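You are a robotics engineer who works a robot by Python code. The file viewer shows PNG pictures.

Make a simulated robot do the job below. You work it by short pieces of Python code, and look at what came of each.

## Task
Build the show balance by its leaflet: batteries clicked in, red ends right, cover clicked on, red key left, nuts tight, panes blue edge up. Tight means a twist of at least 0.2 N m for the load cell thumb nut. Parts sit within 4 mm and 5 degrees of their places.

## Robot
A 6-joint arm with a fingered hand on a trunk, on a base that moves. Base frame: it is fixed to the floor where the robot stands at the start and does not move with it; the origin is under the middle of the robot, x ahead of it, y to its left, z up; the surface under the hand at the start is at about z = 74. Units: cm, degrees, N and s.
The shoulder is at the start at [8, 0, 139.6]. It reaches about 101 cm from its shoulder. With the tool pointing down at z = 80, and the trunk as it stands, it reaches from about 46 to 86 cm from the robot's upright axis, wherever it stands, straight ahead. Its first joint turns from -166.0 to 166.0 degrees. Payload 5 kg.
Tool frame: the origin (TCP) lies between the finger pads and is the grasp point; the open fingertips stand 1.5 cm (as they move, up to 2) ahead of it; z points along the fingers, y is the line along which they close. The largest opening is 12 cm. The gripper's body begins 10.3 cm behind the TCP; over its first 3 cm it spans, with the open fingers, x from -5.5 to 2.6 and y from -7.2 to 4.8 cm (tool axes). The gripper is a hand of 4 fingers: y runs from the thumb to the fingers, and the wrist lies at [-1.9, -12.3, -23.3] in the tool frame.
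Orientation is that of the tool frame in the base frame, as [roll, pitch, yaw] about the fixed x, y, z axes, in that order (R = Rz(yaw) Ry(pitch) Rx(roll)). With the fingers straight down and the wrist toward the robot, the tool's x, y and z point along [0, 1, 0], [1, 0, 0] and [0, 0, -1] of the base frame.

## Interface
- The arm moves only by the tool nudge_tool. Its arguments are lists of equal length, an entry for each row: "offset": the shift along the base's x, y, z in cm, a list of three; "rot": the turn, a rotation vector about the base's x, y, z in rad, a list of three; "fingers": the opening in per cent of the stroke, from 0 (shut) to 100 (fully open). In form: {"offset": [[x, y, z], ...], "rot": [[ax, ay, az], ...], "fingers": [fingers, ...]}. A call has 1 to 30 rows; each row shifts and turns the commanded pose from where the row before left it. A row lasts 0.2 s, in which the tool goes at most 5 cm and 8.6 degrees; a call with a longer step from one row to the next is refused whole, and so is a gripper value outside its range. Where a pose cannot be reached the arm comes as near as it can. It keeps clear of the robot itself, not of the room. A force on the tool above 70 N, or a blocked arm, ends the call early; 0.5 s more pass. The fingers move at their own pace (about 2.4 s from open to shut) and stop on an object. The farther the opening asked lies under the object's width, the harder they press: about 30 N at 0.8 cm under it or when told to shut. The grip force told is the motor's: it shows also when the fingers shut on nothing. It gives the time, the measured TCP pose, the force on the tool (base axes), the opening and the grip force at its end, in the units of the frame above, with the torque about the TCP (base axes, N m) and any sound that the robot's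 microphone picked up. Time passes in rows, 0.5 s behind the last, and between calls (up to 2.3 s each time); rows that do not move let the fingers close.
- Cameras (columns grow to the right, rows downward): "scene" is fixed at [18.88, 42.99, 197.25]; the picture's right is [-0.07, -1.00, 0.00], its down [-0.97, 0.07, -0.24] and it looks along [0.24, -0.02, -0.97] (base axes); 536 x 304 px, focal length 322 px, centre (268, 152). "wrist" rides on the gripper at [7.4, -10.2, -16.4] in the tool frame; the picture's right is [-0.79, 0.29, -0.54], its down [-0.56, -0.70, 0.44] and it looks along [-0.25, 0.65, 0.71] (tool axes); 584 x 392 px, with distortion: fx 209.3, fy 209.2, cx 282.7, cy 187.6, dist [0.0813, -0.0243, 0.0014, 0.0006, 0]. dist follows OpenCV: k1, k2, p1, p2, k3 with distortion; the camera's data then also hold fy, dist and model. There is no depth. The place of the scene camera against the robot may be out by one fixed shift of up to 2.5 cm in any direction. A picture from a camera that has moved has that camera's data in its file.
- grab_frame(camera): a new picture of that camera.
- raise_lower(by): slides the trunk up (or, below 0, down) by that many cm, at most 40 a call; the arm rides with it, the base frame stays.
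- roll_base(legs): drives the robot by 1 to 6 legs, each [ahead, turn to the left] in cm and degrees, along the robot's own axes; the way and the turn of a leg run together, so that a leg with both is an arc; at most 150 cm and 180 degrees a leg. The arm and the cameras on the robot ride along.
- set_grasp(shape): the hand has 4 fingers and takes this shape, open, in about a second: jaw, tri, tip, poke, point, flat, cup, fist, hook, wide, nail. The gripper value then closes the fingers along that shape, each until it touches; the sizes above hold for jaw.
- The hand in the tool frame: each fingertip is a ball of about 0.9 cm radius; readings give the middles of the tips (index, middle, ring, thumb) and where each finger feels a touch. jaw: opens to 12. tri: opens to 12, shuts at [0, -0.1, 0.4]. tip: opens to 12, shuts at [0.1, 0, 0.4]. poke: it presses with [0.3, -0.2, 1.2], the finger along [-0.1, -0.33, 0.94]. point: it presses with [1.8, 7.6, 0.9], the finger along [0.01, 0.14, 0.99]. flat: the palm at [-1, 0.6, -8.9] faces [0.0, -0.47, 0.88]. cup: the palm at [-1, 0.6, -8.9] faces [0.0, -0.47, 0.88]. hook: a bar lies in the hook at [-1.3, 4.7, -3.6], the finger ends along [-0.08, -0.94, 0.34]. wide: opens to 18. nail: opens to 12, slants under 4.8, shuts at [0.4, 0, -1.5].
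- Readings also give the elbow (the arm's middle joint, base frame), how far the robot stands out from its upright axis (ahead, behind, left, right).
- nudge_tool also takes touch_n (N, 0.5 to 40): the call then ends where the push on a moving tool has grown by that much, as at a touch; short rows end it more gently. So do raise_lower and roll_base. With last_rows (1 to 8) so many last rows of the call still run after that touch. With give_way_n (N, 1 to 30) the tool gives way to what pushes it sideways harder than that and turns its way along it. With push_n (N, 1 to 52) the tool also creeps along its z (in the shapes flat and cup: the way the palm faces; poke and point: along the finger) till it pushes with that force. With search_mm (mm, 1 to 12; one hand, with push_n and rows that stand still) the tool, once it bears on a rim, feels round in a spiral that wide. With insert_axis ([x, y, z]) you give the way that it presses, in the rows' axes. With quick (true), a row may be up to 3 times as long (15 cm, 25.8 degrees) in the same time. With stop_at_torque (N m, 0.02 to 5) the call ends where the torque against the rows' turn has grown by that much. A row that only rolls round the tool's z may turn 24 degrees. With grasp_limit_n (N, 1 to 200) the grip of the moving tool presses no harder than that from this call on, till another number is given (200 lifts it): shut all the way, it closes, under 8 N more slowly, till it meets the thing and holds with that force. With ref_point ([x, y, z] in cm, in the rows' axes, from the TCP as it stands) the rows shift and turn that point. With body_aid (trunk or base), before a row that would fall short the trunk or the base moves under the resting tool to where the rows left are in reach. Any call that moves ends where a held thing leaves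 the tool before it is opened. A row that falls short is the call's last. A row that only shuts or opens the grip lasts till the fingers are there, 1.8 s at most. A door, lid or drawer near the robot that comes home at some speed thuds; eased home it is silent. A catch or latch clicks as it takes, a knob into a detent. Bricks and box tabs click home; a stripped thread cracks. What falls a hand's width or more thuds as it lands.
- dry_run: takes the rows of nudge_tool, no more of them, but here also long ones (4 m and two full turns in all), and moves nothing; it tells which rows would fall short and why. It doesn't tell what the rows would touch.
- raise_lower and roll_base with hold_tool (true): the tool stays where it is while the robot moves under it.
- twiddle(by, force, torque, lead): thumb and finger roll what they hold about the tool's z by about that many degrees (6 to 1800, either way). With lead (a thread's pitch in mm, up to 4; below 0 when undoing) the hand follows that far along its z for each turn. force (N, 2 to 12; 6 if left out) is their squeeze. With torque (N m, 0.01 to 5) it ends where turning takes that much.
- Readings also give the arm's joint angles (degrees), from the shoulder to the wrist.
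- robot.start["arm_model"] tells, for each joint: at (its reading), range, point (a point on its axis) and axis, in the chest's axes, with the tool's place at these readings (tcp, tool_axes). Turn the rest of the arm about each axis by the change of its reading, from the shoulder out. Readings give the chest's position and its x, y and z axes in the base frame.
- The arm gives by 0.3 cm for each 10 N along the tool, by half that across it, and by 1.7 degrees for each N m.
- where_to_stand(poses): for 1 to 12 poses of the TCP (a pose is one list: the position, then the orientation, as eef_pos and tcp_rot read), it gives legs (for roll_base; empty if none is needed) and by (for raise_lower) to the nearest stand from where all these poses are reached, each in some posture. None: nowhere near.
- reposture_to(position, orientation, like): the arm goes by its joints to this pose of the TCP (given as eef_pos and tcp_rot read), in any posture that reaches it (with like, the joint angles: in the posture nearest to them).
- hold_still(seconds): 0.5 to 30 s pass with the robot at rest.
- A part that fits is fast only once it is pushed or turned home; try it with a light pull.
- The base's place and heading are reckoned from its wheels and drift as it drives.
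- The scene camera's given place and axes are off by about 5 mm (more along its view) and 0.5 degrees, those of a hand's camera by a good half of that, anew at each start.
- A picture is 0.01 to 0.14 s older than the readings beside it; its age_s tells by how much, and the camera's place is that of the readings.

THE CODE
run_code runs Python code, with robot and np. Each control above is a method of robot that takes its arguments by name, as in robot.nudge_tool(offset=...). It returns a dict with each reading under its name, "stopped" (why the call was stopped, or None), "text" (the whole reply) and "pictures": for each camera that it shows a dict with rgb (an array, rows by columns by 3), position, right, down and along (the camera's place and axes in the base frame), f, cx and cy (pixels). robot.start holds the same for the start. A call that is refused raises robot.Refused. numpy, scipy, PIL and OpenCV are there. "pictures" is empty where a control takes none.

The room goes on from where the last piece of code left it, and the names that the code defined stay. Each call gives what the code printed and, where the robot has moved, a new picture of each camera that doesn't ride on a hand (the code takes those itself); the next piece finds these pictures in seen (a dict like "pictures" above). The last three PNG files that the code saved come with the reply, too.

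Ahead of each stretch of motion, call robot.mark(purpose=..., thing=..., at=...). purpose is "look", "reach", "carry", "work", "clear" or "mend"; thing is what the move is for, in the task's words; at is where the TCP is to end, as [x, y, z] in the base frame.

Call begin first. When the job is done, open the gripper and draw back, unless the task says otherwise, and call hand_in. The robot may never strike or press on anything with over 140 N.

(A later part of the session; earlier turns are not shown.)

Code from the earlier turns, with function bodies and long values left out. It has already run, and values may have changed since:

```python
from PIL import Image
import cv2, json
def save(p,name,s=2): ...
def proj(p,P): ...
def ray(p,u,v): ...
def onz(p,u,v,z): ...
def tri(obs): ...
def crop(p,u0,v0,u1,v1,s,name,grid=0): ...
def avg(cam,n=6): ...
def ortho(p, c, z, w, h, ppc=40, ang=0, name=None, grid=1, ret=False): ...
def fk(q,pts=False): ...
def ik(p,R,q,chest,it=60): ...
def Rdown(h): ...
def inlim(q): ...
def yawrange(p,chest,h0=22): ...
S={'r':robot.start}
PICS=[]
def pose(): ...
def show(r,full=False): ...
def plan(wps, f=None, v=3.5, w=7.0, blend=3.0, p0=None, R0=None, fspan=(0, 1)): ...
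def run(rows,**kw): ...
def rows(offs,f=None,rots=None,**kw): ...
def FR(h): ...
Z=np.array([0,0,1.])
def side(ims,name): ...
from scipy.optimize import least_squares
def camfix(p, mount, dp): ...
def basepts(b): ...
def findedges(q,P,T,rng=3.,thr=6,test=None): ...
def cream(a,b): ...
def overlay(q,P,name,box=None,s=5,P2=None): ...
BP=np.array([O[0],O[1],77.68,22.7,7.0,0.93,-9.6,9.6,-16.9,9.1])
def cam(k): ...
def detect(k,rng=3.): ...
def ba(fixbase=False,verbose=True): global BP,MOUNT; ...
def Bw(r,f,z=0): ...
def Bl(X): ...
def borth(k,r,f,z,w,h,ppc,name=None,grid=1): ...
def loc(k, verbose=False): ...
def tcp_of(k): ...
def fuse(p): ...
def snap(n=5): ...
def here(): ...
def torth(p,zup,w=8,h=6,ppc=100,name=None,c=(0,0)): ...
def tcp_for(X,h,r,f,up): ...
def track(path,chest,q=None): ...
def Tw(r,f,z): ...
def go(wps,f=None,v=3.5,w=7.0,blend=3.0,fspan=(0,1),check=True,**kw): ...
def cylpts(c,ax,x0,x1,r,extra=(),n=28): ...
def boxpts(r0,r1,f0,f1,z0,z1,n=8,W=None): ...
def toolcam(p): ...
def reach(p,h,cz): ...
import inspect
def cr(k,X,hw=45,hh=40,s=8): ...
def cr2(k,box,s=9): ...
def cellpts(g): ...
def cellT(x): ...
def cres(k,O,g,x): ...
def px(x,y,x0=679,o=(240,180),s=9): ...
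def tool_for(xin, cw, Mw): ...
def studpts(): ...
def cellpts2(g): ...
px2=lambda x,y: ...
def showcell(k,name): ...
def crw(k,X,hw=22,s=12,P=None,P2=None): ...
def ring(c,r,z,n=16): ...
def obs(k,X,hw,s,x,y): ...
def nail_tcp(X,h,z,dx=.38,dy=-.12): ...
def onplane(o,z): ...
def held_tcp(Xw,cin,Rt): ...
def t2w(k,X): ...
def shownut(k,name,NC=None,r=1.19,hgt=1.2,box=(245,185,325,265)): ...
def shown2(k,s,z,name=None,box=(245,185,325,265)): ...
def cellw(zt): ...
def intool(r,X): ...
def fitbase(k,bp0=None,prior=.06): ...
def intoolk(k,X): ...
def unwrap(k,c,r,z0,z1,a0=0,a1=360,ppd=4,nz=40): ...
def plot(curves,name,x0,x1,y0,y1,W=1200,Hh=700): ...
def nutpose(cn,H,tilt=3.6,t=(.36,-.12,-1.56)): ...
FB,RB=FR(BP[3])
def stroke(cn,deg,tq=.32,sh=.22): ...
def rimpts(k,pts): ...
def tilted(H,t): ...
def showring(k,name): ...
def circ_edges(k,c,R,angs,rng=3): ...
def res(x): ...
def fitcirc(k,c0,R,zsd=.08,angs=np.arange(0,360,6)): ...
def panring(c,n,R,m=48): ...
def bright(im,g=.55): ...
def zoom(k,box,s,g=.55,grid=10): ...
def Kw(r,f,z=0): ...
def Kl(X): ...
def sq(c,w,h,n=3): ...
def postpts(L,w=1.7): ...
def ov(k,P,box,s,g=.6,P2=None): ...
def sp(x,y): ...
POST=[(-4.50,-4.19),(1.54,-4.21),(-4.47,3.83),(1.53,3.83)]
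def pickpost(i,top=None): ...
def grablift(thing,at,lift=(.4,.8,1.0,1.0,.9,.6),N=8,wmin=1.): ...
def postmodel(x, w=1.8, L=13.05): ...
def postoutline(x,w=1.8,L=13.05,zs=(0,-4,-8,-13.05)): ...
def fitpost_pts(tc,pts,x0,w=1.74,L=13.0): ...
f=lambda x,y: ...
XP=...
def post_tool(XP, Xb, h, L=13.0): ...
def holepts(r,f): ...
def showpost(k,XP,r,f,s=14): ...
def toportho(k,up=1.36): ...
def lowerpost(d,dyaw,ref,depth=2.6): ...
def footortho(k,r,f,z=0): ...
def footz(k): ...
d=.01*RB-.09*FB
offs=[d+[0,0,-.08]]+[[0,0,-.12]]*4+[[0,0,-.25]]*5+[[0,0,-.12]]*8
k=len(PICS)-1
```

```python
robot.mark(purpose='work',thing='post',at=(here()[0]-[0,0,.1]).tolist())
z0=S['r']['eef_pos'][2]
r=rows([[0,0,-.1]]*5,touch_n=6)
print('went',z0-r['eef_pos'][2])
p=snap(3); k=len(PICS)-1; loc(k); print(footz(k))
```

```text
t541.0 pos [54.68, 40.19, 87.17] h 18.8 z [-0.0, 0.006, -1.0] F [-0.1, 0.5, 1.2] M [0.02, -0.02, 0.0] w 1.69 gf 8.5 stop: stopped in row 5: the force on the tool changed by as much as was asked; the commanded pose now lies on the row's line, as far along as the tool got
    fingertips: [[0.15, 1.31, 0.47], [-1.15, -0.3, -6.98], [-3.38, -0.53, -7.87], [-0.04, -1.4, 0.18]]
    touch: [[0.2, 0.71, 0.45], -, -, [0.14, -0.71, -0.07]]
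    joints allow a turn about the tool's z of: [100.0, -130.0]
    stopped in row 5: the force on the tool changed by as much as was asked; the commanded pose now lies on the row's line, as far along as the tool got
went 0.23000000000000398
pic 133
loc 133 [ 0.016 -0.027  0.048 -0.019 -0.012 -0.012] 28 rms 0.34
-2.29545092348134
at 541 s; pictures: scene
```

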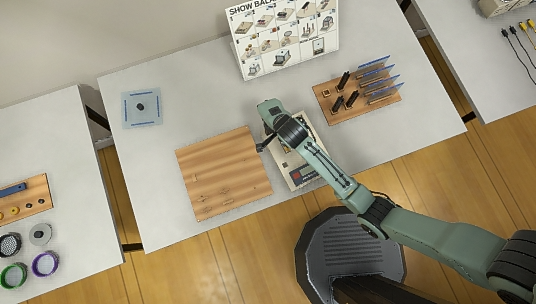

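```python
from scipy.ndimage import gaussian_filter
def raysof(q,box,ss):
    u0,v0,u1,v1=box; uu,vv=np.meshgrid(u0-.5+(np.arange((u1-u0)*ss)+.5)/ss,v0-.5+(np.arange((v1-v0)*ss)+.5)/ss)
    K=np.array([[q['f'],0,q['cx']],[0,q['fy'],q['cy']],[0,0,1]])
    xy=cv2.undistortPointsIter(np.stack([uu,vv],-1).reshape(-1,1,2),K,np.array(q['dist']),None,None,(3,30,1e-9))[:,0]
    d=xy[:,:1]*np.array(q['right'])+xy[:,1:]*np.array(q['down'])+np.array(q['along']); return d,uu.shape
def hitbox(o,d,lo,hi):
    with np.errstate(divide='ignore',invalid='ignore'):
        t0=(lo-o)/d;t1=(hi-o)/d
    tn=np.minimum(t0,t1);tf=np.maximum(t0,t1); ax=tn.argmax(1); t=tn.max(1); ok=t<tf.min(1)
    return np.where(ok,t,np.inf),ax
def BM(): F,R=FR(BP[3]); return np.c_[R,F,Z]
def footfit(k,hr,hf,XP,w=1.72,L=12.95,hw=1.91,x0=None,ss=4,name=None,free_w=False):
    q=cam(k); c,M=postmodel(XP); B=BM(); org=Bw(hr,hf)
    top=B.T@(t2w(k,c)-org); foot=B.T@(t2w(k,c+M@np.array([0,0,-L]))-org)
    ax=B.T@(t2w(k,c+M[:,0])-t2w(k,c)); yaw=np.arctan2(-ax[0],ax[1])
    u=proj(q,org).astype(int); box=(u[0]-14,u[1]-20,u[0]+26,u[1]+14)
    d,sh=raysof(q,box,ss); d=d@B; o=B.T@(np.array(q['position'])-org)
    img=(q['rgb'][box[1]:box[3],box[0]:box[2]].astype(float).mean(-1)/255)**2.2
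    H,W=img.shape; yy,xx=np.mgrid[:H,:W]; xx=(xx-W/2)/W; yy=(yy-H/2)/H
    tp=-o[2]/d[:,2]; Pp=o+tp[:,None]*d
    onb=(np.abs(Pp[:,0]+hr)<9.3)&(Pp[:,1]+hf<8.85)&(Pp[:,1]+hf>-9.0)
    mask=cv2.erode(onb.reshape(sh).astype(np.uint8),np.ones((9,9)))[ss//2::ss,ss//2::ss]>0
    def render(x):
        ww=x[4]; g=.22; cc=ww/2-.5
        ft=np.array([x[0],x[1],foot[2]]); a=top-ft; a/=np.linalg.norm(a); e1=np.array([np.cos(yaw),np.sin(yaw),0]); e1-=a*(e1@a); e1/=np.linalg.norm(e1); Q=np.c_[e1,np.cross(a,e1),a]
        ol=Q.T@(o-ft); dl=d@Q; T=np.full(len(d),np.inf); lab=np.zeros(len(d),int); h=ww/2
        for i,(lo,hi) in enumerate([((-h,-h),(-g,-g)),((-h,g),(-g,h)),((g,-h),(h,-g)),((g,g),(h,h)),((-cc,-cc),(cc,cc))]):
            t,axs=hitbox(ol,dl,np.r_[lo,0.],np.r_[hi,L]); m=t<T; T[m]=t[m]
            if i==4: lab[m]=5+axs[m]%2
            else: lab[m]=np.where(axs[m]==0,1 if i<2 else 3,2 if i in(0,2) else 4)
        inh=(np.abs(Pp[:,0]-x[2])<hw/2)&(np.abs(Pp[:,1]-x[3])<hw/2)
        lab[(T>tp)&~inh]=0
        m=inh&~np.isfinite(T)
        tx=(x[2]+hw/2-o[0])/d[:,0]; ty=(x[3]+hw/2-o[1])/d[:,1]; tz=(-2.2-o[2])/d[:,2]
        lab[m]=(7+np.argmin(np.c_[tx,ty,tz],1))[m]
        A=[]
        for j in range(10):
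            b=gaussian_filter((lab==j).reshape(sh).astype(float),x[5]*ss).reshape(H,ss,W,ss).mean((1,3)); A.append(b)
        A+= [A[0]*xx,A[0]*yy,A[0]*xx*xx,A[0]*yy*yy,A[0]*xx*yy,A[1]*xx,A[2]*xx]
        A=np.stack([b[mask] for b in A],1); wt=1/(img[mask]**.55+.05)
        co=np.linalg.lstsq(np.vstack([A*wt[:,None],np.eye(A.shape[1])*.02]),np.r_[img[mask]*wt,np.zeros(A.shape[1])],rcond=None)[0]
        return (A@co-img[mask])*wt,A@co
    x=np.r_[foot[:2] if x0 is None else x0,0,0,w,.45]
    best=min(((np.sum(render(x+np.r_[.61*s,.79*s,0,0,0,0])[0]**2),s) for s in (-.3,-.15,0,.15,.3))); x[:2]+=np.array([.61,.79])*best[1]
    idx=[0,1,2,3,5]+([4] if free_w else [])
    for it in range(7):
        r0=render(x)[0]; J=[]
        for j in idx:
            e=np.zeros(6); e[j]=.025 if j<5 else .05; J.append((render(x+e)[0]-render(x-e)[0])/(2*e[j]))
        st=np.linalg.lstsq(np.array(J).T,-r0,rcond=None)[0]; x[idx]+=np.clip(st,-.08,.08)
        if np.abs(st).max()<.003: break
    r0,pred=render(x)
    print('pic',k,'foot-hole',(x[:2]-x[2:4]).round(3),'hole',x[2:4].round(3),'model foot',foot.round(3),'yaw %.1f'%np.degrees(yaw),'w %.3f blur %.2f rms %.4f'%(x[4],x[5],r0.std()))
    if name:
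        a=np.zeros_like(img); a[mask]=pred; f=lambda z:cv2.resize((np.clip(z,0,1)**.3*255).astype(np.uint8),None,fx=14,fy=14,interpolation=cv2.INTER_CUBIC)
        Image.fromarray(np.hstack([f(img),f(a)])).save(name)
    return x[:2]-x[2:4],foot
import time; t=time.time()
for k in range(126,133): footfit(k,-7,7,XP,free_w=True,name='a.png' if k==126 else None)
print(time.time()-t)
```

```text
pic 126 foot-hole [0.128 0.049] hole [-0.045  0.015] model foot [0.046 0.007 0.446] yaw 3.0 w 1.752 blur 0.41 rms 0.0360
pic 127 foot-hole [ 0.044 -0.084] hole [-0.027  0.013] model foot [ 0.028  0.078 -0.022] yaw 0.1 w 1.727 blur 0.42 rms 0.0428
pic 128 foot-hole [ 0.064 -0.111] hole [-0.034 -0.013] model foot [-0.082  0.013 -0.019] yaw 0.1 w 1.753 blur 0.43 rms 0.0424
pic 129 foot-hole [-0.026 -0.116] hole [-0.035 -0.013] model foot [-0.049  0.165 -0.024] yaw 0.1 w 1.752 blur 0.38 rms 0.0412
pic 130 foot-hole [ 0.023 -0.111] hole [-0.029 -0.011] model foot [-0.037  0.085  0.207] yaw 0.1 w 1.744 blur 0.43 rms 0.0386
pic 131 foot-hole [ 0.04  -0.105] hole [-0.027 -0.012] model foot [-0.046  0.095  0.237] yaw 0.1 w 1.746 blur 0.42 rms 0.0387
pic 132 foot-hole [-0.086 -0.135] hole [-0.045 -0.027] model foot [-0.084  0.114 -2.224] yaw 0.1 w 1.736 blur 0.41 rms 0.0446
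21.450494289398193
at 541 s; pictures: a.png
```

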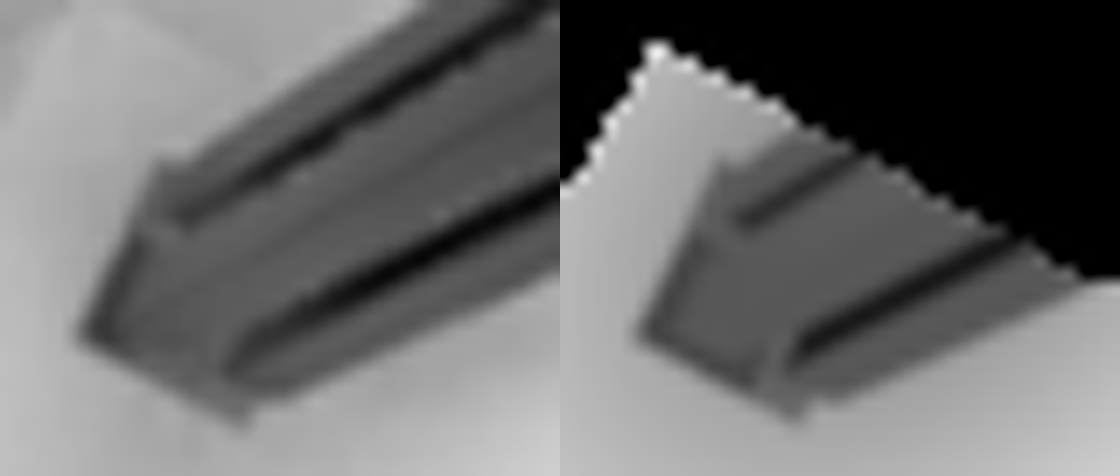

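```python
src=inspect.getsource(footfit)
src=src.replace("best=min(((np.sum(render(x+np.r_[.61*s,.79*s,0,0,0,0])[0]**2),s) for s in (-.3,-.15,0,.15,.3))); x[:2]+=np.array([.61,.79])*best[1]",
"""vv=-o[:2]/np.linalg.norm(o[:2]); nn=np.array([vv[1],-vv[0]])
    for it in range(3):
        r0=render(x)[0]; Es=[np.r_[nn*.025,0,0,0,0],np.r_[0,0,.025,0,0,0],np.r_[0,0,0,.025,0,0]]
        J=np.array([(render(x+e)[0]-render(x-e)[0])/2 for e in Es]).T; x=x+np.clip(np.linalg.lstsq(J,-r0,rcond=None)[0],-4,4)@np.array(Es)
    cs=[(round(float(np.sum(render(x+np.r_[vv*s,0,0,0,0])[0]**2)),3),round(s,2)) for s in np.arange(-.4,.41,.08)]; print([c[0] for c in cs]); x[:2]+=vv*min(cs)[1]""").replace("w=1.72","w=1.75")
exec(src); FFSRC=src
for k in (126,127,128,130): footfit(k,-7,7,XP,name={127:'a.png',130:'b.png'}.get(k))
```

```text
[2.645, 1.98, 1.71, 1.566, 1.377, 1.229, 1.188, 1.362, 1.755, 2.428, 3.238]
pic 126 foot-hole [0.129 0.049] hole [-0.045  0.015] model foot [0.046 0.007 0.446] yaw 3.0 w 1.750 blur 0.41 rms 0.0361
[4.59, 3.422, 2.505, 1.948, 1.753, 1.61, 1.536, 1.591, 1.801, 2.274, 2.974]
pic 127 foot-hole [0.193 0.09 ] hole [-0.028  0.018] model foot [ 0.028  0.078 -0.022] yaw 0.1 w 1.750 blur 0.41 rms 0.0400
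[5.236, 4.105, 3.235, 2.435, 1.854, 1.762, 1.751, 1.8, 1.963, 2.195, 2.639]
pic 128 foot-hole [ 0.098 -0.049] hole [-0.031 -0.033] model foot [-0.082  0.013 -0.019] yaw 0.1 w 1.750 blur 0.42 rms 0.0430
[2.906, 2.198, 1.647, 1.411, 1.399, 1.397, 1.501, 1.726, 2.053, 2.573, 3.155]
pic 130 foot-hole [ 0.065 -0.065] hole [-0.028 -0.005] model foot [-0.037  0.085  0.207] yaw 0.1 w 1.750 blur 0.44 rms 0.0384
at 541 s; pictures: a.png, b.png
```

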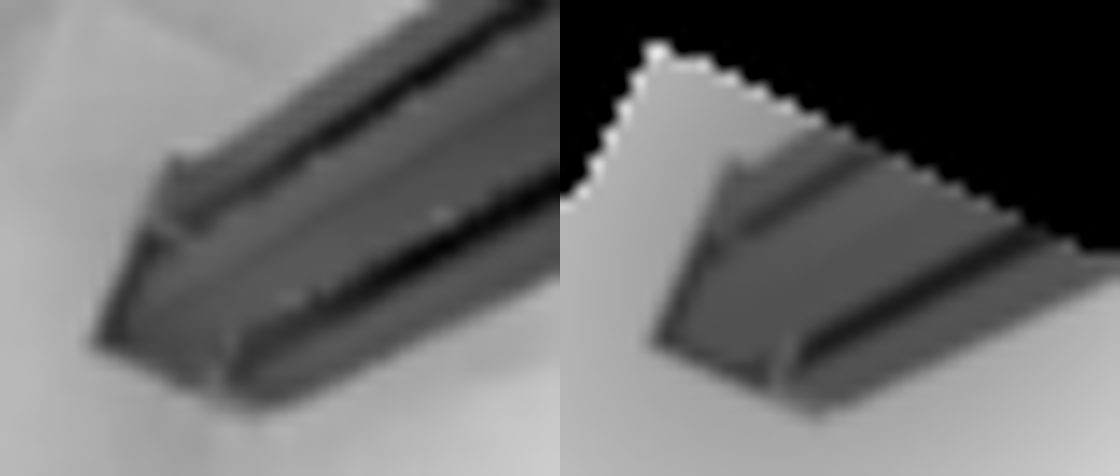

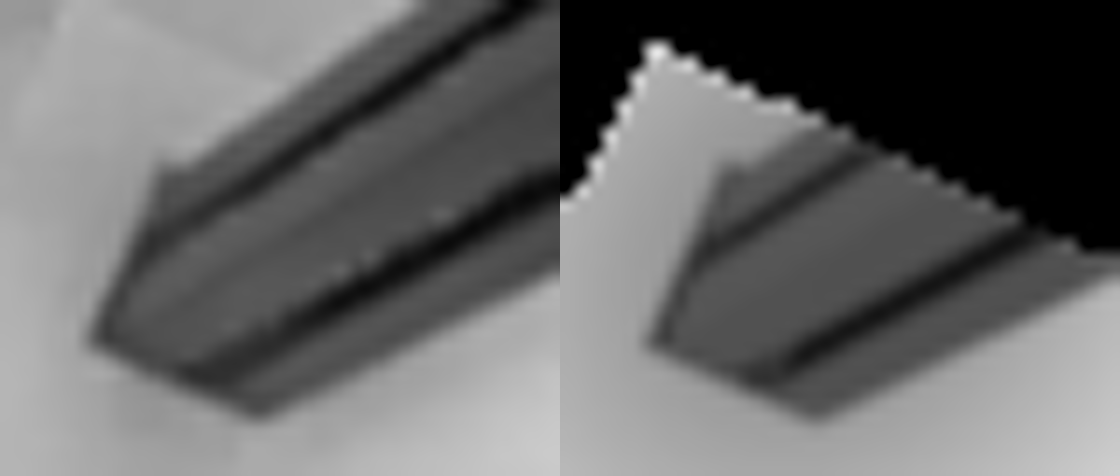

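```python
HP=13.5
def nextpost(i):
    robot.mark(purpose='clear',thing='post',at=(here()[0]+[0,0,4]).tolist())
    r=rows([[0,0,0]],f=27)
    p=snap(3); k=len(PICS)-1; loc(k)
    p0,R0=here(); Rt=Rdown(HP); top=Kw(*POST[i],13.08)
    T=top-Rt@np.array([.08,-.12,-1.4])
    robot.mark(purpose='reach',thing='post',at=T.tolist())
    r=go([(np.r_[p0[:2],91.8],None),(np.r_[T[:2],91.6],Rt),(T+[0,0,3.6],Rt)],v=4,w=7,blend=1.5)
    p=snap(); k2=len(PICS)-1
    q=dict(cam(k2)); q['rgb']=bright(q['rgb'],.5)
    side([ortho(q,top[:2],87.9,3.2,3.2,140,17,None,.5)],'a.png'); return k
k=nextpost(0)
```

```text
t542.7 pos [54.75, 40.25, 87.29] h 18.8 z [-0.0, 0.006, -1.0] F [0.2, -1.0, -0.2] M [0.0, 0.01, 0.04] w 3.45 gf 0.0 stop: None
    mean force: [0.16, -0.17, 0.79]
    fingertips: [[0.14, 2.46, 0.46], [-1.14, -0.64, -5.84], [-3.26, -0.74, -6.63], [0.01, -2.68, 0.23]]
    joints allow a turn about the tool's z of: [100.0, -130.0]
pic 134
loc 134 [-0.07  -0.036 -0.061  0.012  0.014 -0.016] 27 rms 0.47
t545.4 pos [62.74, 13.2, 89.95] h 13.5 z [-0.002, 0.001, -1.0] F [0.5, 1.0, -0.3] M [-0.05, 0.04, 0.02] w 3.33 gf 0.1 stop: None
    fingertips: [[0.14, 2.46, 0.46], [-1.16, -0.55, -5.56], [-3.26, -0.74, -6.63], [-0.03, -2.62, 0.39]]
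    joints allow a turn about the tool's z of: [90.0, -110.0]
pic 135
at 545 s; pictures: scene, a.png
```

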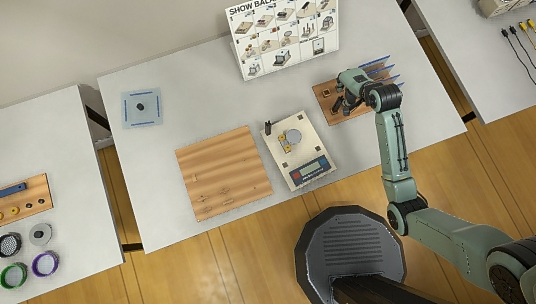

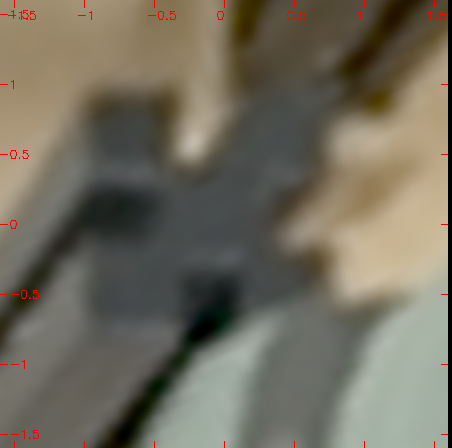

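```python
def pickpost(i,dr,df,at):
    Rt=Rdown(HP); top=Kw(POST[i][0]+dr,POST[i][1]+df,13.08)
    T=top-Rt@np.array([.08,-.12,-1.4])
    r=go([(T+[0,0,1.6],Rt),(T+[0,0,.4],Rt),(T,Rt)],v=1.3,blend=.5)
    p=snap(); k=len(PICS)-1; print(intoolk(k,top))
    p=grablift('post',at,lift=(.4,.8,1.0,1.0,1.0,.8),N=10)
    side([toportho(k,1.4),toportho(k+1,1.36)],'a.png')
    side([ov(toolcam(p),postoutline(np.array([-.15,.08,1.36,4,0,0]),1.75,zs=(0,-4,-8,-12.95)),(210,200,320,290),11,.6)],'b.png')
pickpost(0,-.08,.08,Bw(-7,-7,9.5))
```

```text
t546.7 pos [62.95, 13.17, 86.5] h 13.5 z [-0.002, 0.001, -1.0] F [-0.7, 0.1, -0.9] M [-0.03, 0.01, -0.01] w 3.33 gf 0.1 stop: None
    fingertips: [[0.14, 2.46, 0.46], [-1.16, -0.55, -5.56], [-3.26, -0.74, -6.63], [-0.03, -2.62, 0.39]]
    joints allow a turn about the tool's z of: [110.0, -150.0]
pic 136
[ 0.087 -0.178 -1.38 ]
t548.6 pos [62.96, 13.17, 86.49] h 13.5 z [-0.0, -0.0, -1.0] F [0.6, 0.0, 0.1] M [0.0, -0.02, 0.03] w 1.57 gf 10.2 stop: None
    mean force: [0.14, -0.03, 0.05]
    fingertips: [[0.31, 1.25, 0.46], [-1.09, -0.44, -6.49], [-3.25, -0.78, -7.3], [-0.07, -1.45, 0.26]]
    touch: [[0.17, 0.64, 0.44], -, -, [0.02, -0.72, 0.08]]
    joints allow a turn about the tool's z of: [110.0, -150.0]
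t550.3 pos [62.97, 13.12, 91.47] h 13.5 z [-0.0, -0.0, -1.0] F [0.1, -0.5, -0.8] M [0.01, -0.03, 0.02] w 1.57 gf 10.5 stop: None
    fingertips: [[0.31, 1.25, 0.46], [-1.11, -0.29, -6.86], [-3.28, -0.54, -7.72], [-0.07, -1.45, 0.26]]
    touch: [[0.27, 0.75, 0.38], -, -, [0.09, -0.66, 0.04]]
    joints allow a turn about the tool's z of: [90.0, -100.0]
pic 137
at 550 s; pictures: scene, a.png, b.png
```

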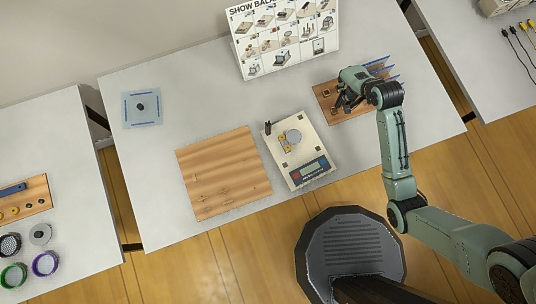

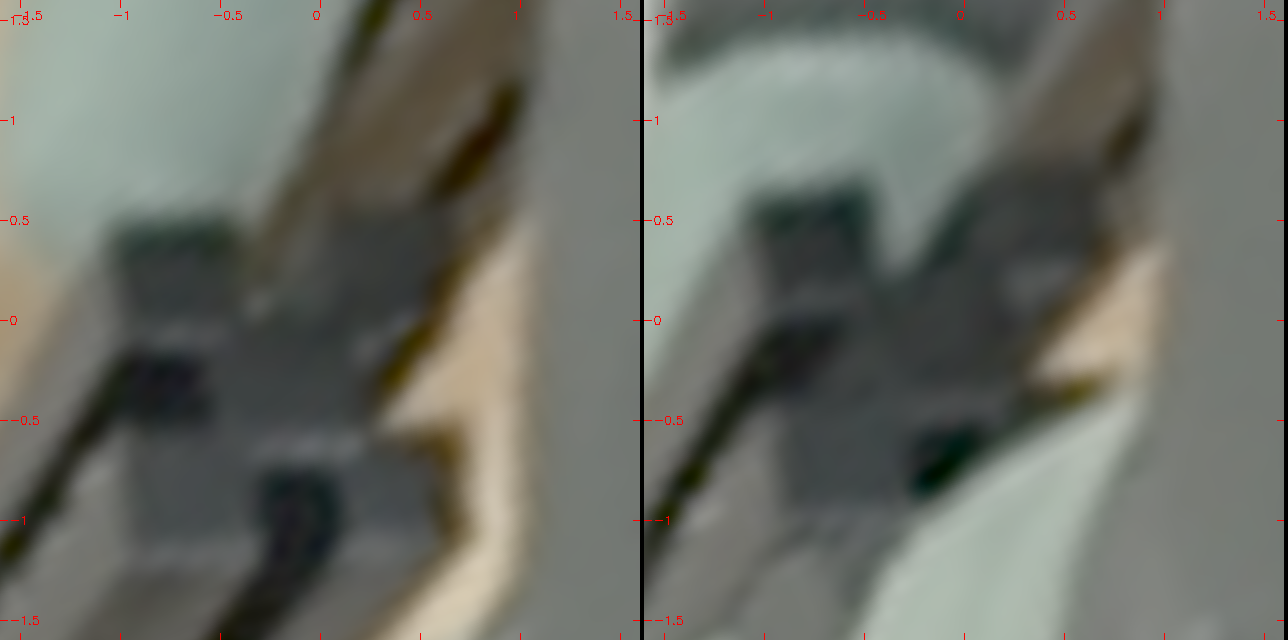

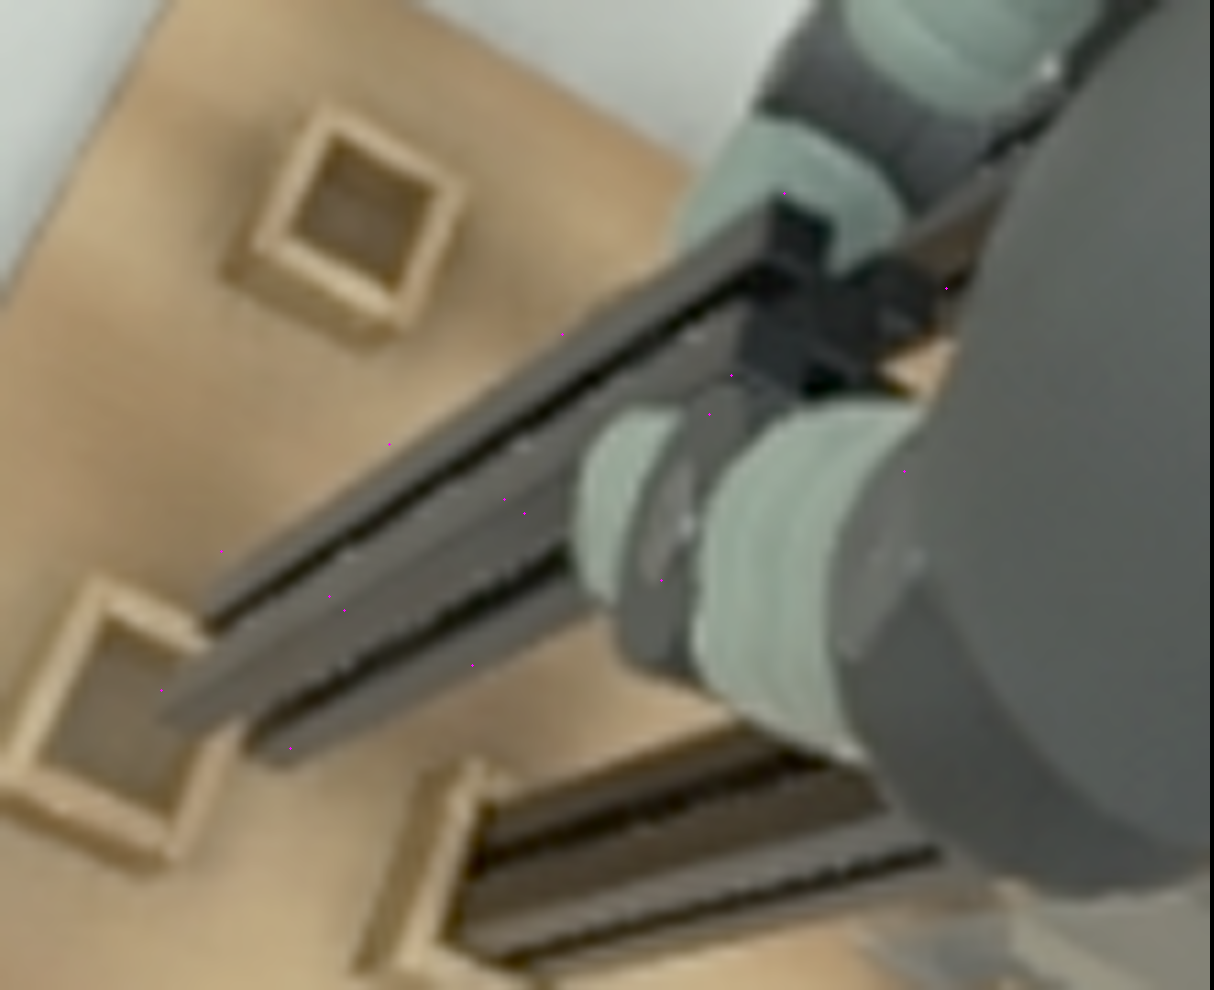

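```python
def fitpost2(k,top,yaw,pts,w=1.75,zf=-12.85):
    tc=toolcam(PICS[k])
    def res(t):
        c,M=postmodel(np.r_[top,yaw,t]); return np.concatenate([proj(tc,c+M@np.array([a*w/2,b*w/2,zf]))-np.array(f(*uv)) for (a,b),uv in zip(((1,1),(-1,1),(-1,-1)),pts)])
    s=least_squares(res,[0,0]); print(s.x.round(2),s.fun.round(1)); return np.r_[top,yaw,s.x]
f=lambda x,y:(210+x/11-.5,200+y/11-.5)
XP=fitpost2(137,[-.12,.12,1.36],6.5,[(205,595),(155,718),(275,772)])
def carrypost(XP,hr,hf,via,zc=1.7):
    T,Rt=post_tool(XP,Bw(hr,hf,.8),BP[3],12.95); p0,R0=here(); z=T[2]+zc-.8
    r=go([(np.r_[v[:2],z],None if i==0 and False else Rt) for i,v in enumerate(via)]+[(T+[0,0,zc-.8],Rt),(T,Rt)],v=3,w=4,blend=1.5)
    p=snap(7); k=len(PICS)-1; loc(k)
    return footfit(k,hr,hf,XP,name='a.png')
e,ft=carrypost(XP,-7,-7,[Bw(11,-6.8)],2.0)
side([showpost(len(PICS)-1,XP,-7,-7,9)],'b.png')
```

```text
[-0.15  1.96] [-0.1 -1.2 -0.5  0.6  0.7  0.5]
t553.7 pos [41.69, 34.5, 90.45] h 16.5 z [0.033, 0.01, -0.999] F [-0.4, -0.5, -1.1] M [0.04, -0.03, 0.01] w 1.61 gf 10.4 stop: None
    fingertips: [[0.31, 1.25, 0.46], [-1.11, -0.29, -6.86], [-3.28, -0.54, -7.72], [0.03, -1.36, 0.24]]
    touch: [[0.15, 0.74, 0.39], -, -, [0.13, -0.68, 0.09]]
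    joints allow a turn about the tool's z of: [50.0, -110.0]
pic 138
loc 138 [ 0.067 -0.045  0.1   -0.014 -0.032 -0.013] 47 rms 0.44
[3.74, 3.385, 3.033, 2.759, 2.547, 2.533, 2.803, 3.418, 4.345, 5.344, 6.396]
pic 138 foot-hole [ 0.049 -0.109] hole [-0.009  0.013] model foot [ 0.037 -0.047  0.874] yaw -0.0 w 1.750 blur 0.47 rms 0.0438
foot [-6.963 -7.047  0.824]
at 554 s; pictures: scene, a.png, b.png
```

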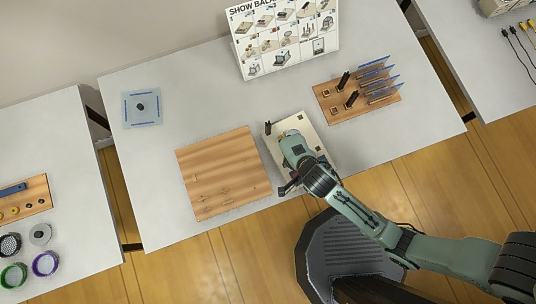

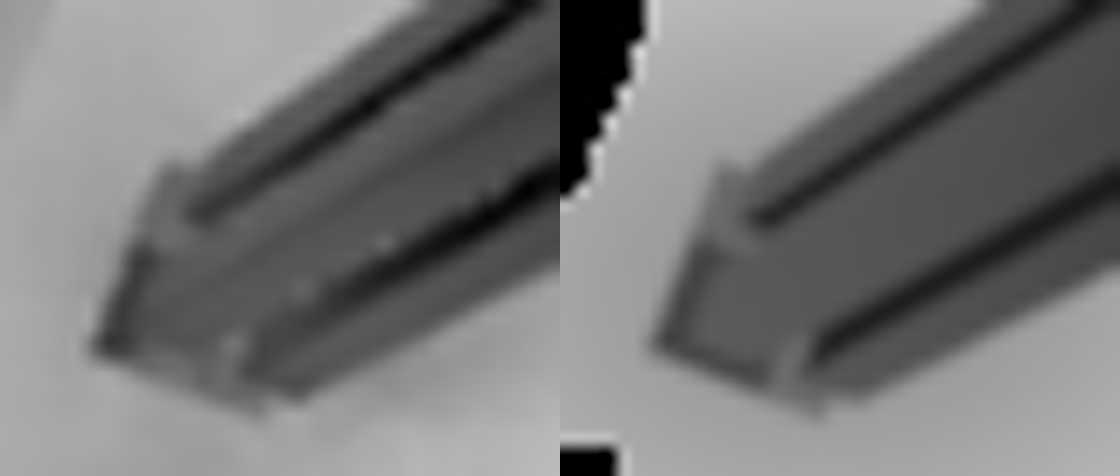

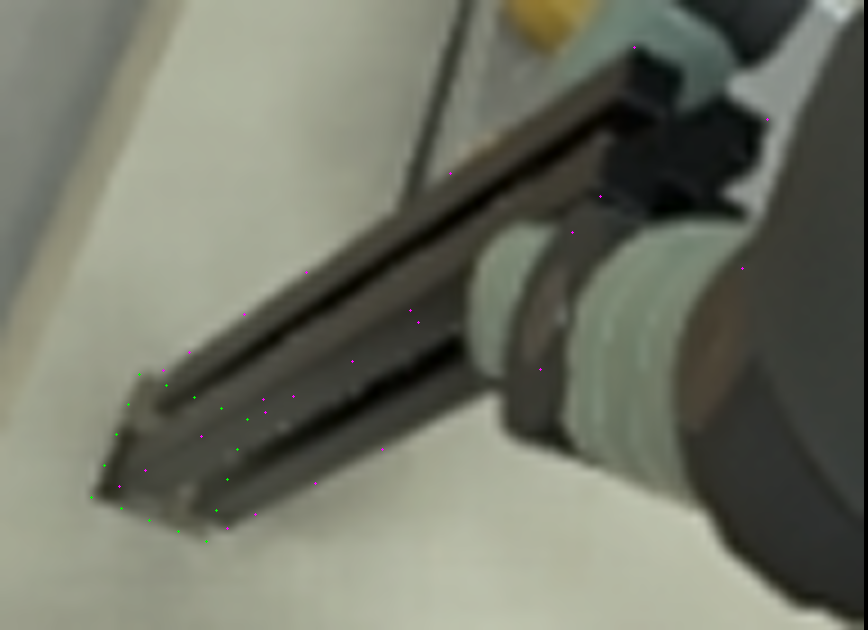

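```python
def stepdown(e,ft,hr,hf,zto=.33):
    d=-e[0]*RB-e[1]*FB; dz=ft[2]-zto
    r=rows([d*.6-[0,0,dz*.25],d*.4-[0,0,dz*.35],[0,0,-dz*.4]])
    p=snap(7); k=len(PICS)-1; loc(k); return footfit(k,hr,hf,XP,name='a.png')
def insert(e,hr,hf,gain=1.):
    d=(-e[0]*RB-e[1]*FB)*gain
    offs=[d+[0,0,-.08]]+[[0,0,-.12]]*4+[[0,0,-.3]]*5+[[0,0,-.12]]*7
    r=rows(offs,touch_n=4)
    p=snap(); k=len(PICS)-1; loc(k); z=footz(k); print('foot z',z)
    if z>-.5: return footfit(k,hr,hf,XP,name='a.png')
    side([showpost(k,XP,hr,hf,9)],'a.png')
e,ft=stepdown(e,ft,-7,-7)
```

```text
t554.6 pos [41.8, 34.55, 89.81] h 16.5 z [0.033, 0.01, -0.999] F [-0.1, 0.2, -0.6] M [-0.02, 0.01, 0.0] w 1.61 gf 9.1 stop: None
    fingertips: [[0.31, 1.25, 0.46], [-1.11, -0.29, -6.86], [-3.28, -0.54, -7.72], [0.03, -1.36, 0.24]]
    touch: [[0.18, 0.73, 0.39], -, -, [0.15, -0.67, 0.08]]
    joints allow a turn about the tool's z of: [50.0, -120.0]
pic 139
loc 139 [-0.015 -0.005  0.035 -0.004 -0.002 -0.047] 43 rms 0.41
[5.155, 4.053, 3.358, 3.178, 3.097, 3.056, 3.053, 3.111, 3.315, 3.651, 4.228]
pic 139 foot-hole [-0.005  0.012] hole [0.005 0.019] model foot [-0.082  0.011  0.369] yaw -0.0 w 1.750 blur 0.47 rms 0.0481
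at 555 s; pictures: scene, a.png
```

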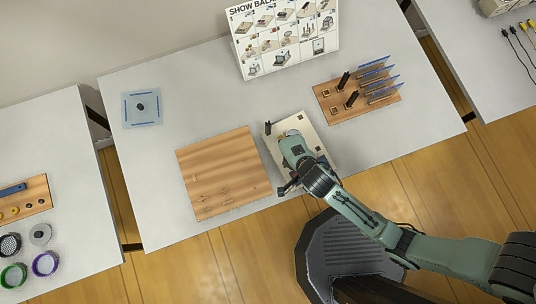

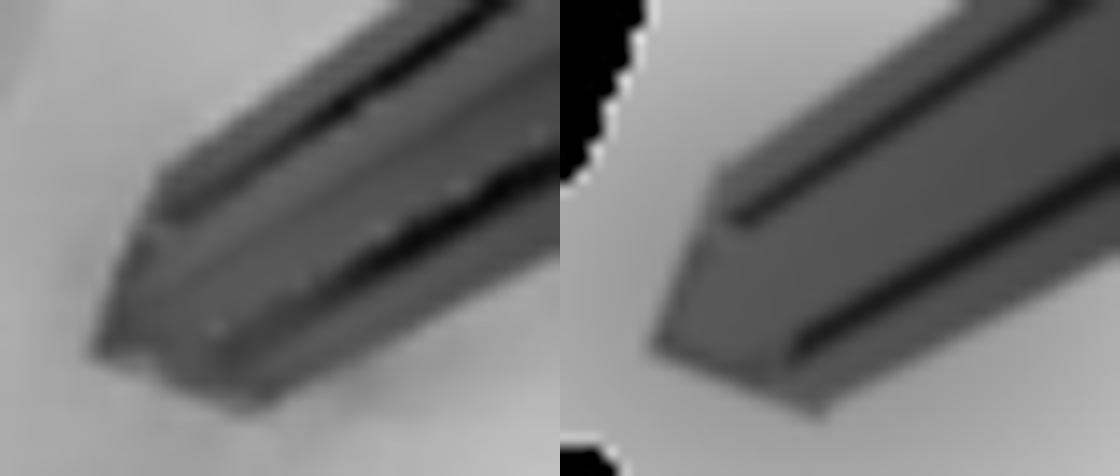

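```python
insert(np.array([-.035,-.02]),-7,-7)
```

```text
t556.3 pos [41.78, 34.54, 89.65] h 16.5 z [0.033, 0.01, -0.999] F [-0.1, -0.5, 1.6] M [0.0, -0.01, 0.0] w 1.59 gf 10.5 stop: stopped in row 6: the force on the tool changed by as much as was asked; the commanded pose now lies on the row's line, as far along as the tool got
    fingertips: [[0.31, 1.25, 0.46], [-1.11, -0.29, -6.86], [-3.28, -0.54, -7.72], [0.03, -1.36, 0.24]]
    touch: [[0.21, 0.69, 0.43], -, -, [0.17, -0.74, 0.11]]
    joints allow a turn about the tool's z of: [50.0, -120.0]
    stopped in row 6: the force on the tool changed by as much as was asked; the commanded pose now lies on the row's line, as far along as the tool got
pic 140
loc 140 [ 0.084  0.105 -0.023  0.032 -0.024 -0.026] 42 rms 0.43
foot z 0.03145475132505737
[6.454, 5.14, 4.03, 3.351, 3.13, 3.037, 2.98, 3.001, 3.142, 3.439, 3.89]
pic 140 foot-hole [0.111 0.064] hole [0.003 0.006] model foot [-0.083  0.092  0.031] yaw -0.0 w 1.750 blur 0.48 rms 0.0477
at 556 s; pictures: scene, a.png
```

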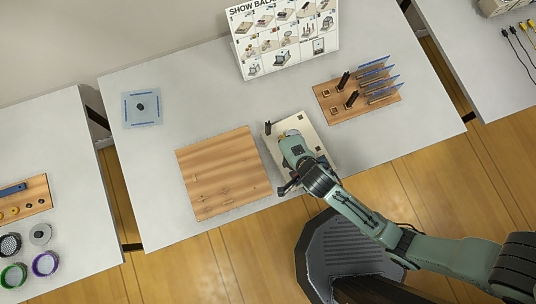

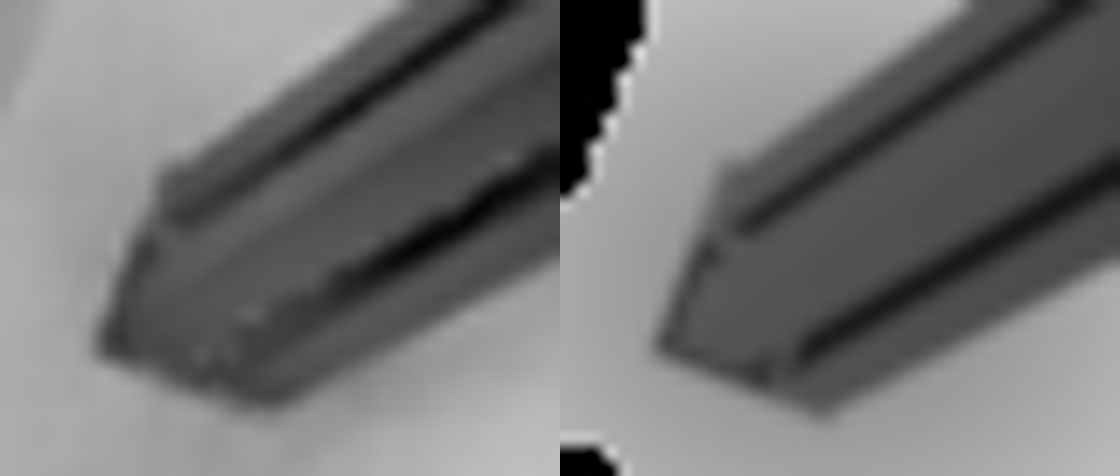

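```python
def retry(e,hr,hf):
    d=(-e[0]*RB-e[1]*FB)
    offs=[[0,0,.28],d,[0,0,-.12]]+[[0,0,-.12]]*4+[[0,0,-.3]]*5+[[0,0,-.12]]*7
    r=rows(offs,touch_n=4)
    p=snap(); k=len(PICS)-1; loc(k); z=footz(k); print('foot z',z)
    if z>-.5: return footfit(k,hr,hf,XP,name='a.png')
    side([showpost(k,XP,hr,hf,9)],'a.png')
retry(np.array([.1,.055]),-7,-7)
```

```text
t560.4 pos [41.68, 34.58, 87.47] h 16.5 z [0.033, 0.01, -0.999] F [0.6, -0.3, 2.2] M [-0.01, -0.02, 0.02] w 1.61 gf 10.0 stop: stopped in row 18: the force on the tool changed by as much as was asked; the commanded pose now lies on the row's line, as far along as the tool got
    fingertips: [[0.31, 1.25, 0.46], [-1.11, -0.29, -6.86], [-3.28, -0.54, -7.72], [0.03, -1.36, 0.24]]
    touch: [[0.19, 0.72, 0.44], -, -, [0.15, -0.73, 0.13]]
    joints allow a turn about the tool's z of: [60.0, -120.0]
    stopped in row 18: the force on the tool changed by as much as was asked; the commanded pose now lies on the row's line, as far along as the tool got
pic 141
loc 141 [ 0.115  0.014  0.028  0.028 -0.044 -0.055] 37 rms 0.44
foot z -2.0827380399462783
foot [-7.075 -6.933 -2.133]
at 560 s; pictures: scene, a.png
```

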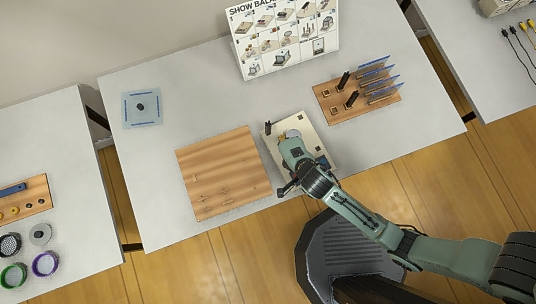

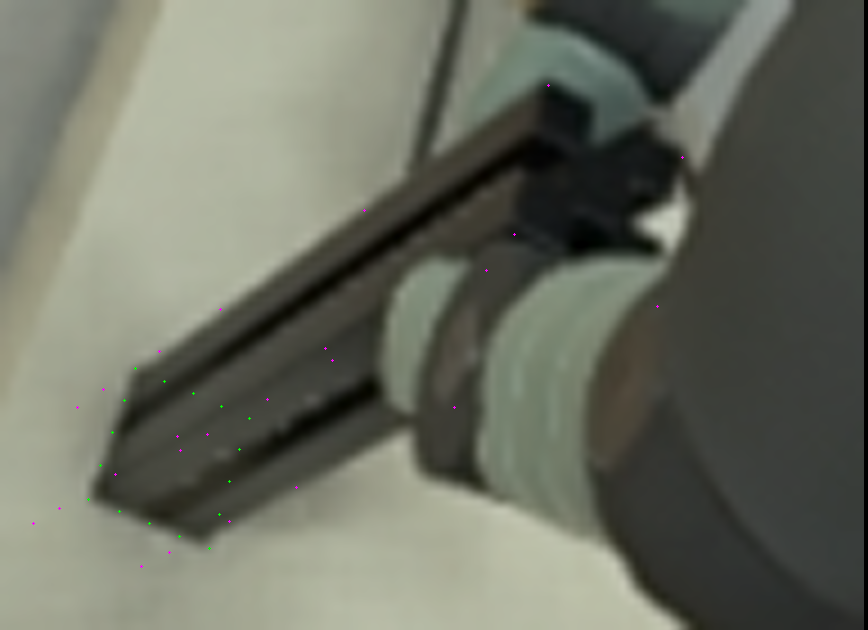

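```python
HP=12.
k=nextpost(3)
```

```text
t562.1 pos [41.69, 34.59, 87.42] h 16.5 z [0.033, 0.01, -0.999] F [0.3, -0.3, -0.1] M [-0.04, -0.02, -0.01] w 3.47 gf 0.1 stop: None
    mean force: [0.15, -0.11, 0.52]
    fingertips: [[0.08, 2.51, 0.47], [-1.07, -0.39, -5.59], [-3.33, -1.0, -6.62], [-0.05, -2.76, 0.31]]
    joints allow a turn about the tool's z of: [60.0, -120.0]
pic 142
loc 142 [ 0.106  0.021  0.025  0.018 -0.033 -0.043] 34 rms 0.36
t565.4 pos [72.12, 9.73, 90.11] h 11.9 z [-0.005, 0.001, -1.0] F [-0.3, 0.9, 1.1] M [0.02, 0.02, 0.01] w 3.43 gf 0.0 stop: None
    fingertips: [[0.08, 2.51, 0.47], [-1.07, -0.39, -5.59], [-3.33, -1.0, -6.62], [-0.05, -2.76, 0.31]]
    joints allow a turn about the tool's z of: [120.0, -90.0]
pic 143
at 565 s; pictures: scene, a.png
```

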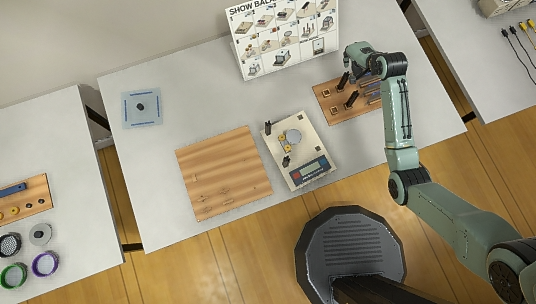

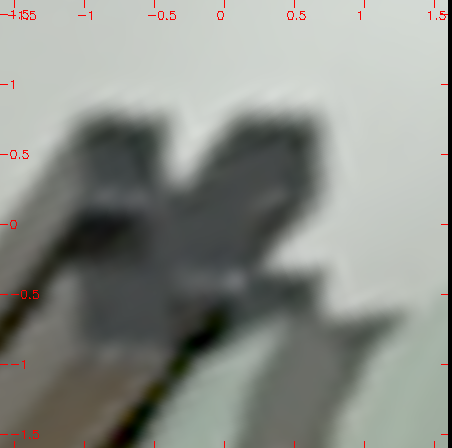

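```python
pickpost(3,-.15,-.05,Bw(7,7,9.5))
```

```text
t566.8 pos [72.19, 9.69, 86.36] h 12.0 z [0.002, -0.001, -1.0] F [0.7, -0.6, -0.1] M [-0.03, -0.01, 0.03] w 3.43 gf 0.0 stop: None
    fingertips: [[0.08, 2.51, 0.47], [-1.07, -0.39, -5.59], [-3.33, -1.0, -6.62], [-0.05, -2.76, 0.31]]
    joints allow a turn about the tool's z of: [110.0, -80.0]
pic 144
[ 0.161 -0.159 -1.495]
t568.7 pos [72.21, 9.69, 86.38] h 12.0 z [0.004, -0.001, -1.0] F [0.9, 0.2, 0.0] M [0.02, 0.0, 0.0] w 1.15 gf 9.9 stop: None
    mean force: [0.01, -0.07, 0.14]
    fingertips: [[0.3, 1.1, 0.36], [-1.13, -0.38, -6.36], [-3.3, -0.79, -7.28], [-0.06, -1.58, 0.29]]
    touch: [[0.15, 0.53, 0.52], -, -, [0.08, -0.91, 0.27]]
    joints allow a turn about the tool's z of: [110.0, -80.0]
t570.4 pos [72.08, 9.64, 91.39] h 12.0 z [0.004, -0.001, -1.0] F [0.2, -0.1, -0.7] M [0.0, -0.01, -0.01] w 1.05 gf 10.7 stop: None
    fingertips: [[0.2, 0.99, 0.44], [-1.05, -0.36, -6.91], [-3.33, -0.52, -7.77], [-0.06, -1.58, 0.29]]
    touch: [[0.2, 0.51, 0.38], -, -, [0.16, -0.94, 0.2]]
    joints allow a turn about the tool's z of: [120.0, -100.0]
pic 145
at 570 s; pictures: scene, a.png, b.png
```

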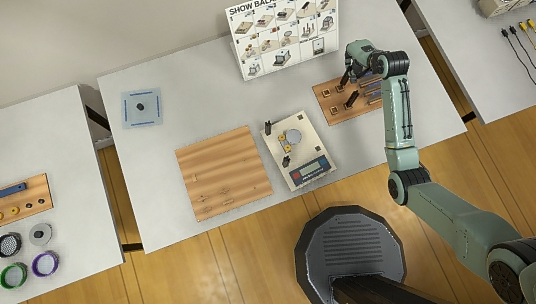

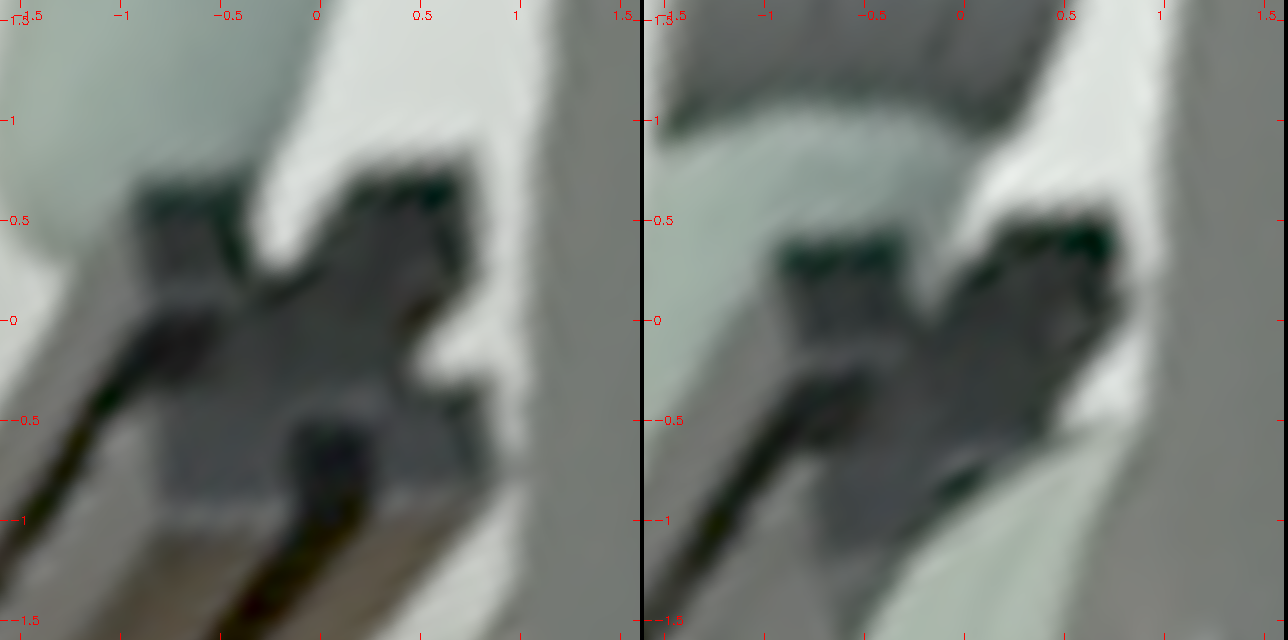

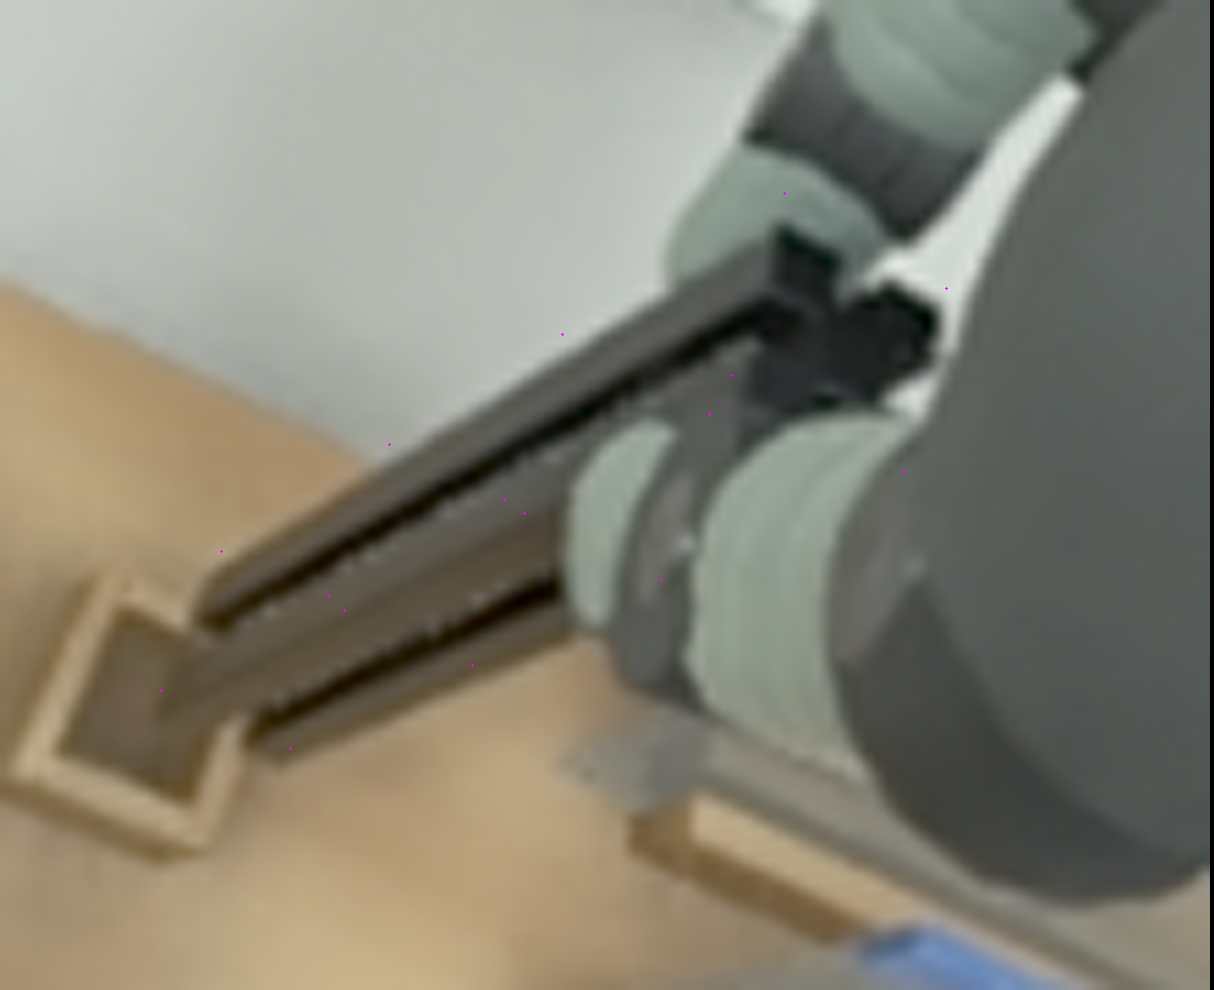

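```python
XP=fitpost2(145,[-.38,.02,1.46],6.3,[(200,588),(155,712),(272,766)])
e,ft=carrypost(XP,7,7,[Bw(14,8.5)],2.0)
side([showpost(len(PICS)-1,XP,7,7,9),toportho(len(PICS)-1,1.46)],'b.png')
```

```text
[0.67 0.73] [ 0.2 -1.2 -0.8  0.6  0.6  0.5]
t572.7 pos [60.49, 27.29, 90.15] h 16.9 z [0.016, -0.01, -1.0] F [-0.4, 0.8, -0.3] M [0.04, -0.01, 0.03] w 1.04 gf 10.5 stop: None
    fingertips: [[0.3, 0.91, 0.4], [-1.05, -0.36, -6.91], [-3.33, -0.52, -7.77], [0.05, -1.47, 0.3]]
    touch: [[0.17, 0.64, 0.38], -, -, [0.02, -0.69, 0.24]]
    joints allow a turn about the tool's z of: [90.0, -150.0]
pic 146
loc 146 [ 0.016 -0.089  0.131 -0.016  0.006  0.003] 29 rms 0.51
[1.822, 1.436, 1.165, 1.023, 1.353, 2.341, 3.916, 5.644, 7.228, 8.564, 9.454]
pic 146 foot-hole [ 0.171 -0.194] hole [-0.024  0.021] model foot [0.081 0.132 0.923] yaw 0.2 w 1.750 blur 0.38 rms 0.0335
foot [7.081 7.132 0.873]
at 573 s; pictures: scene, a.png, b.png
```

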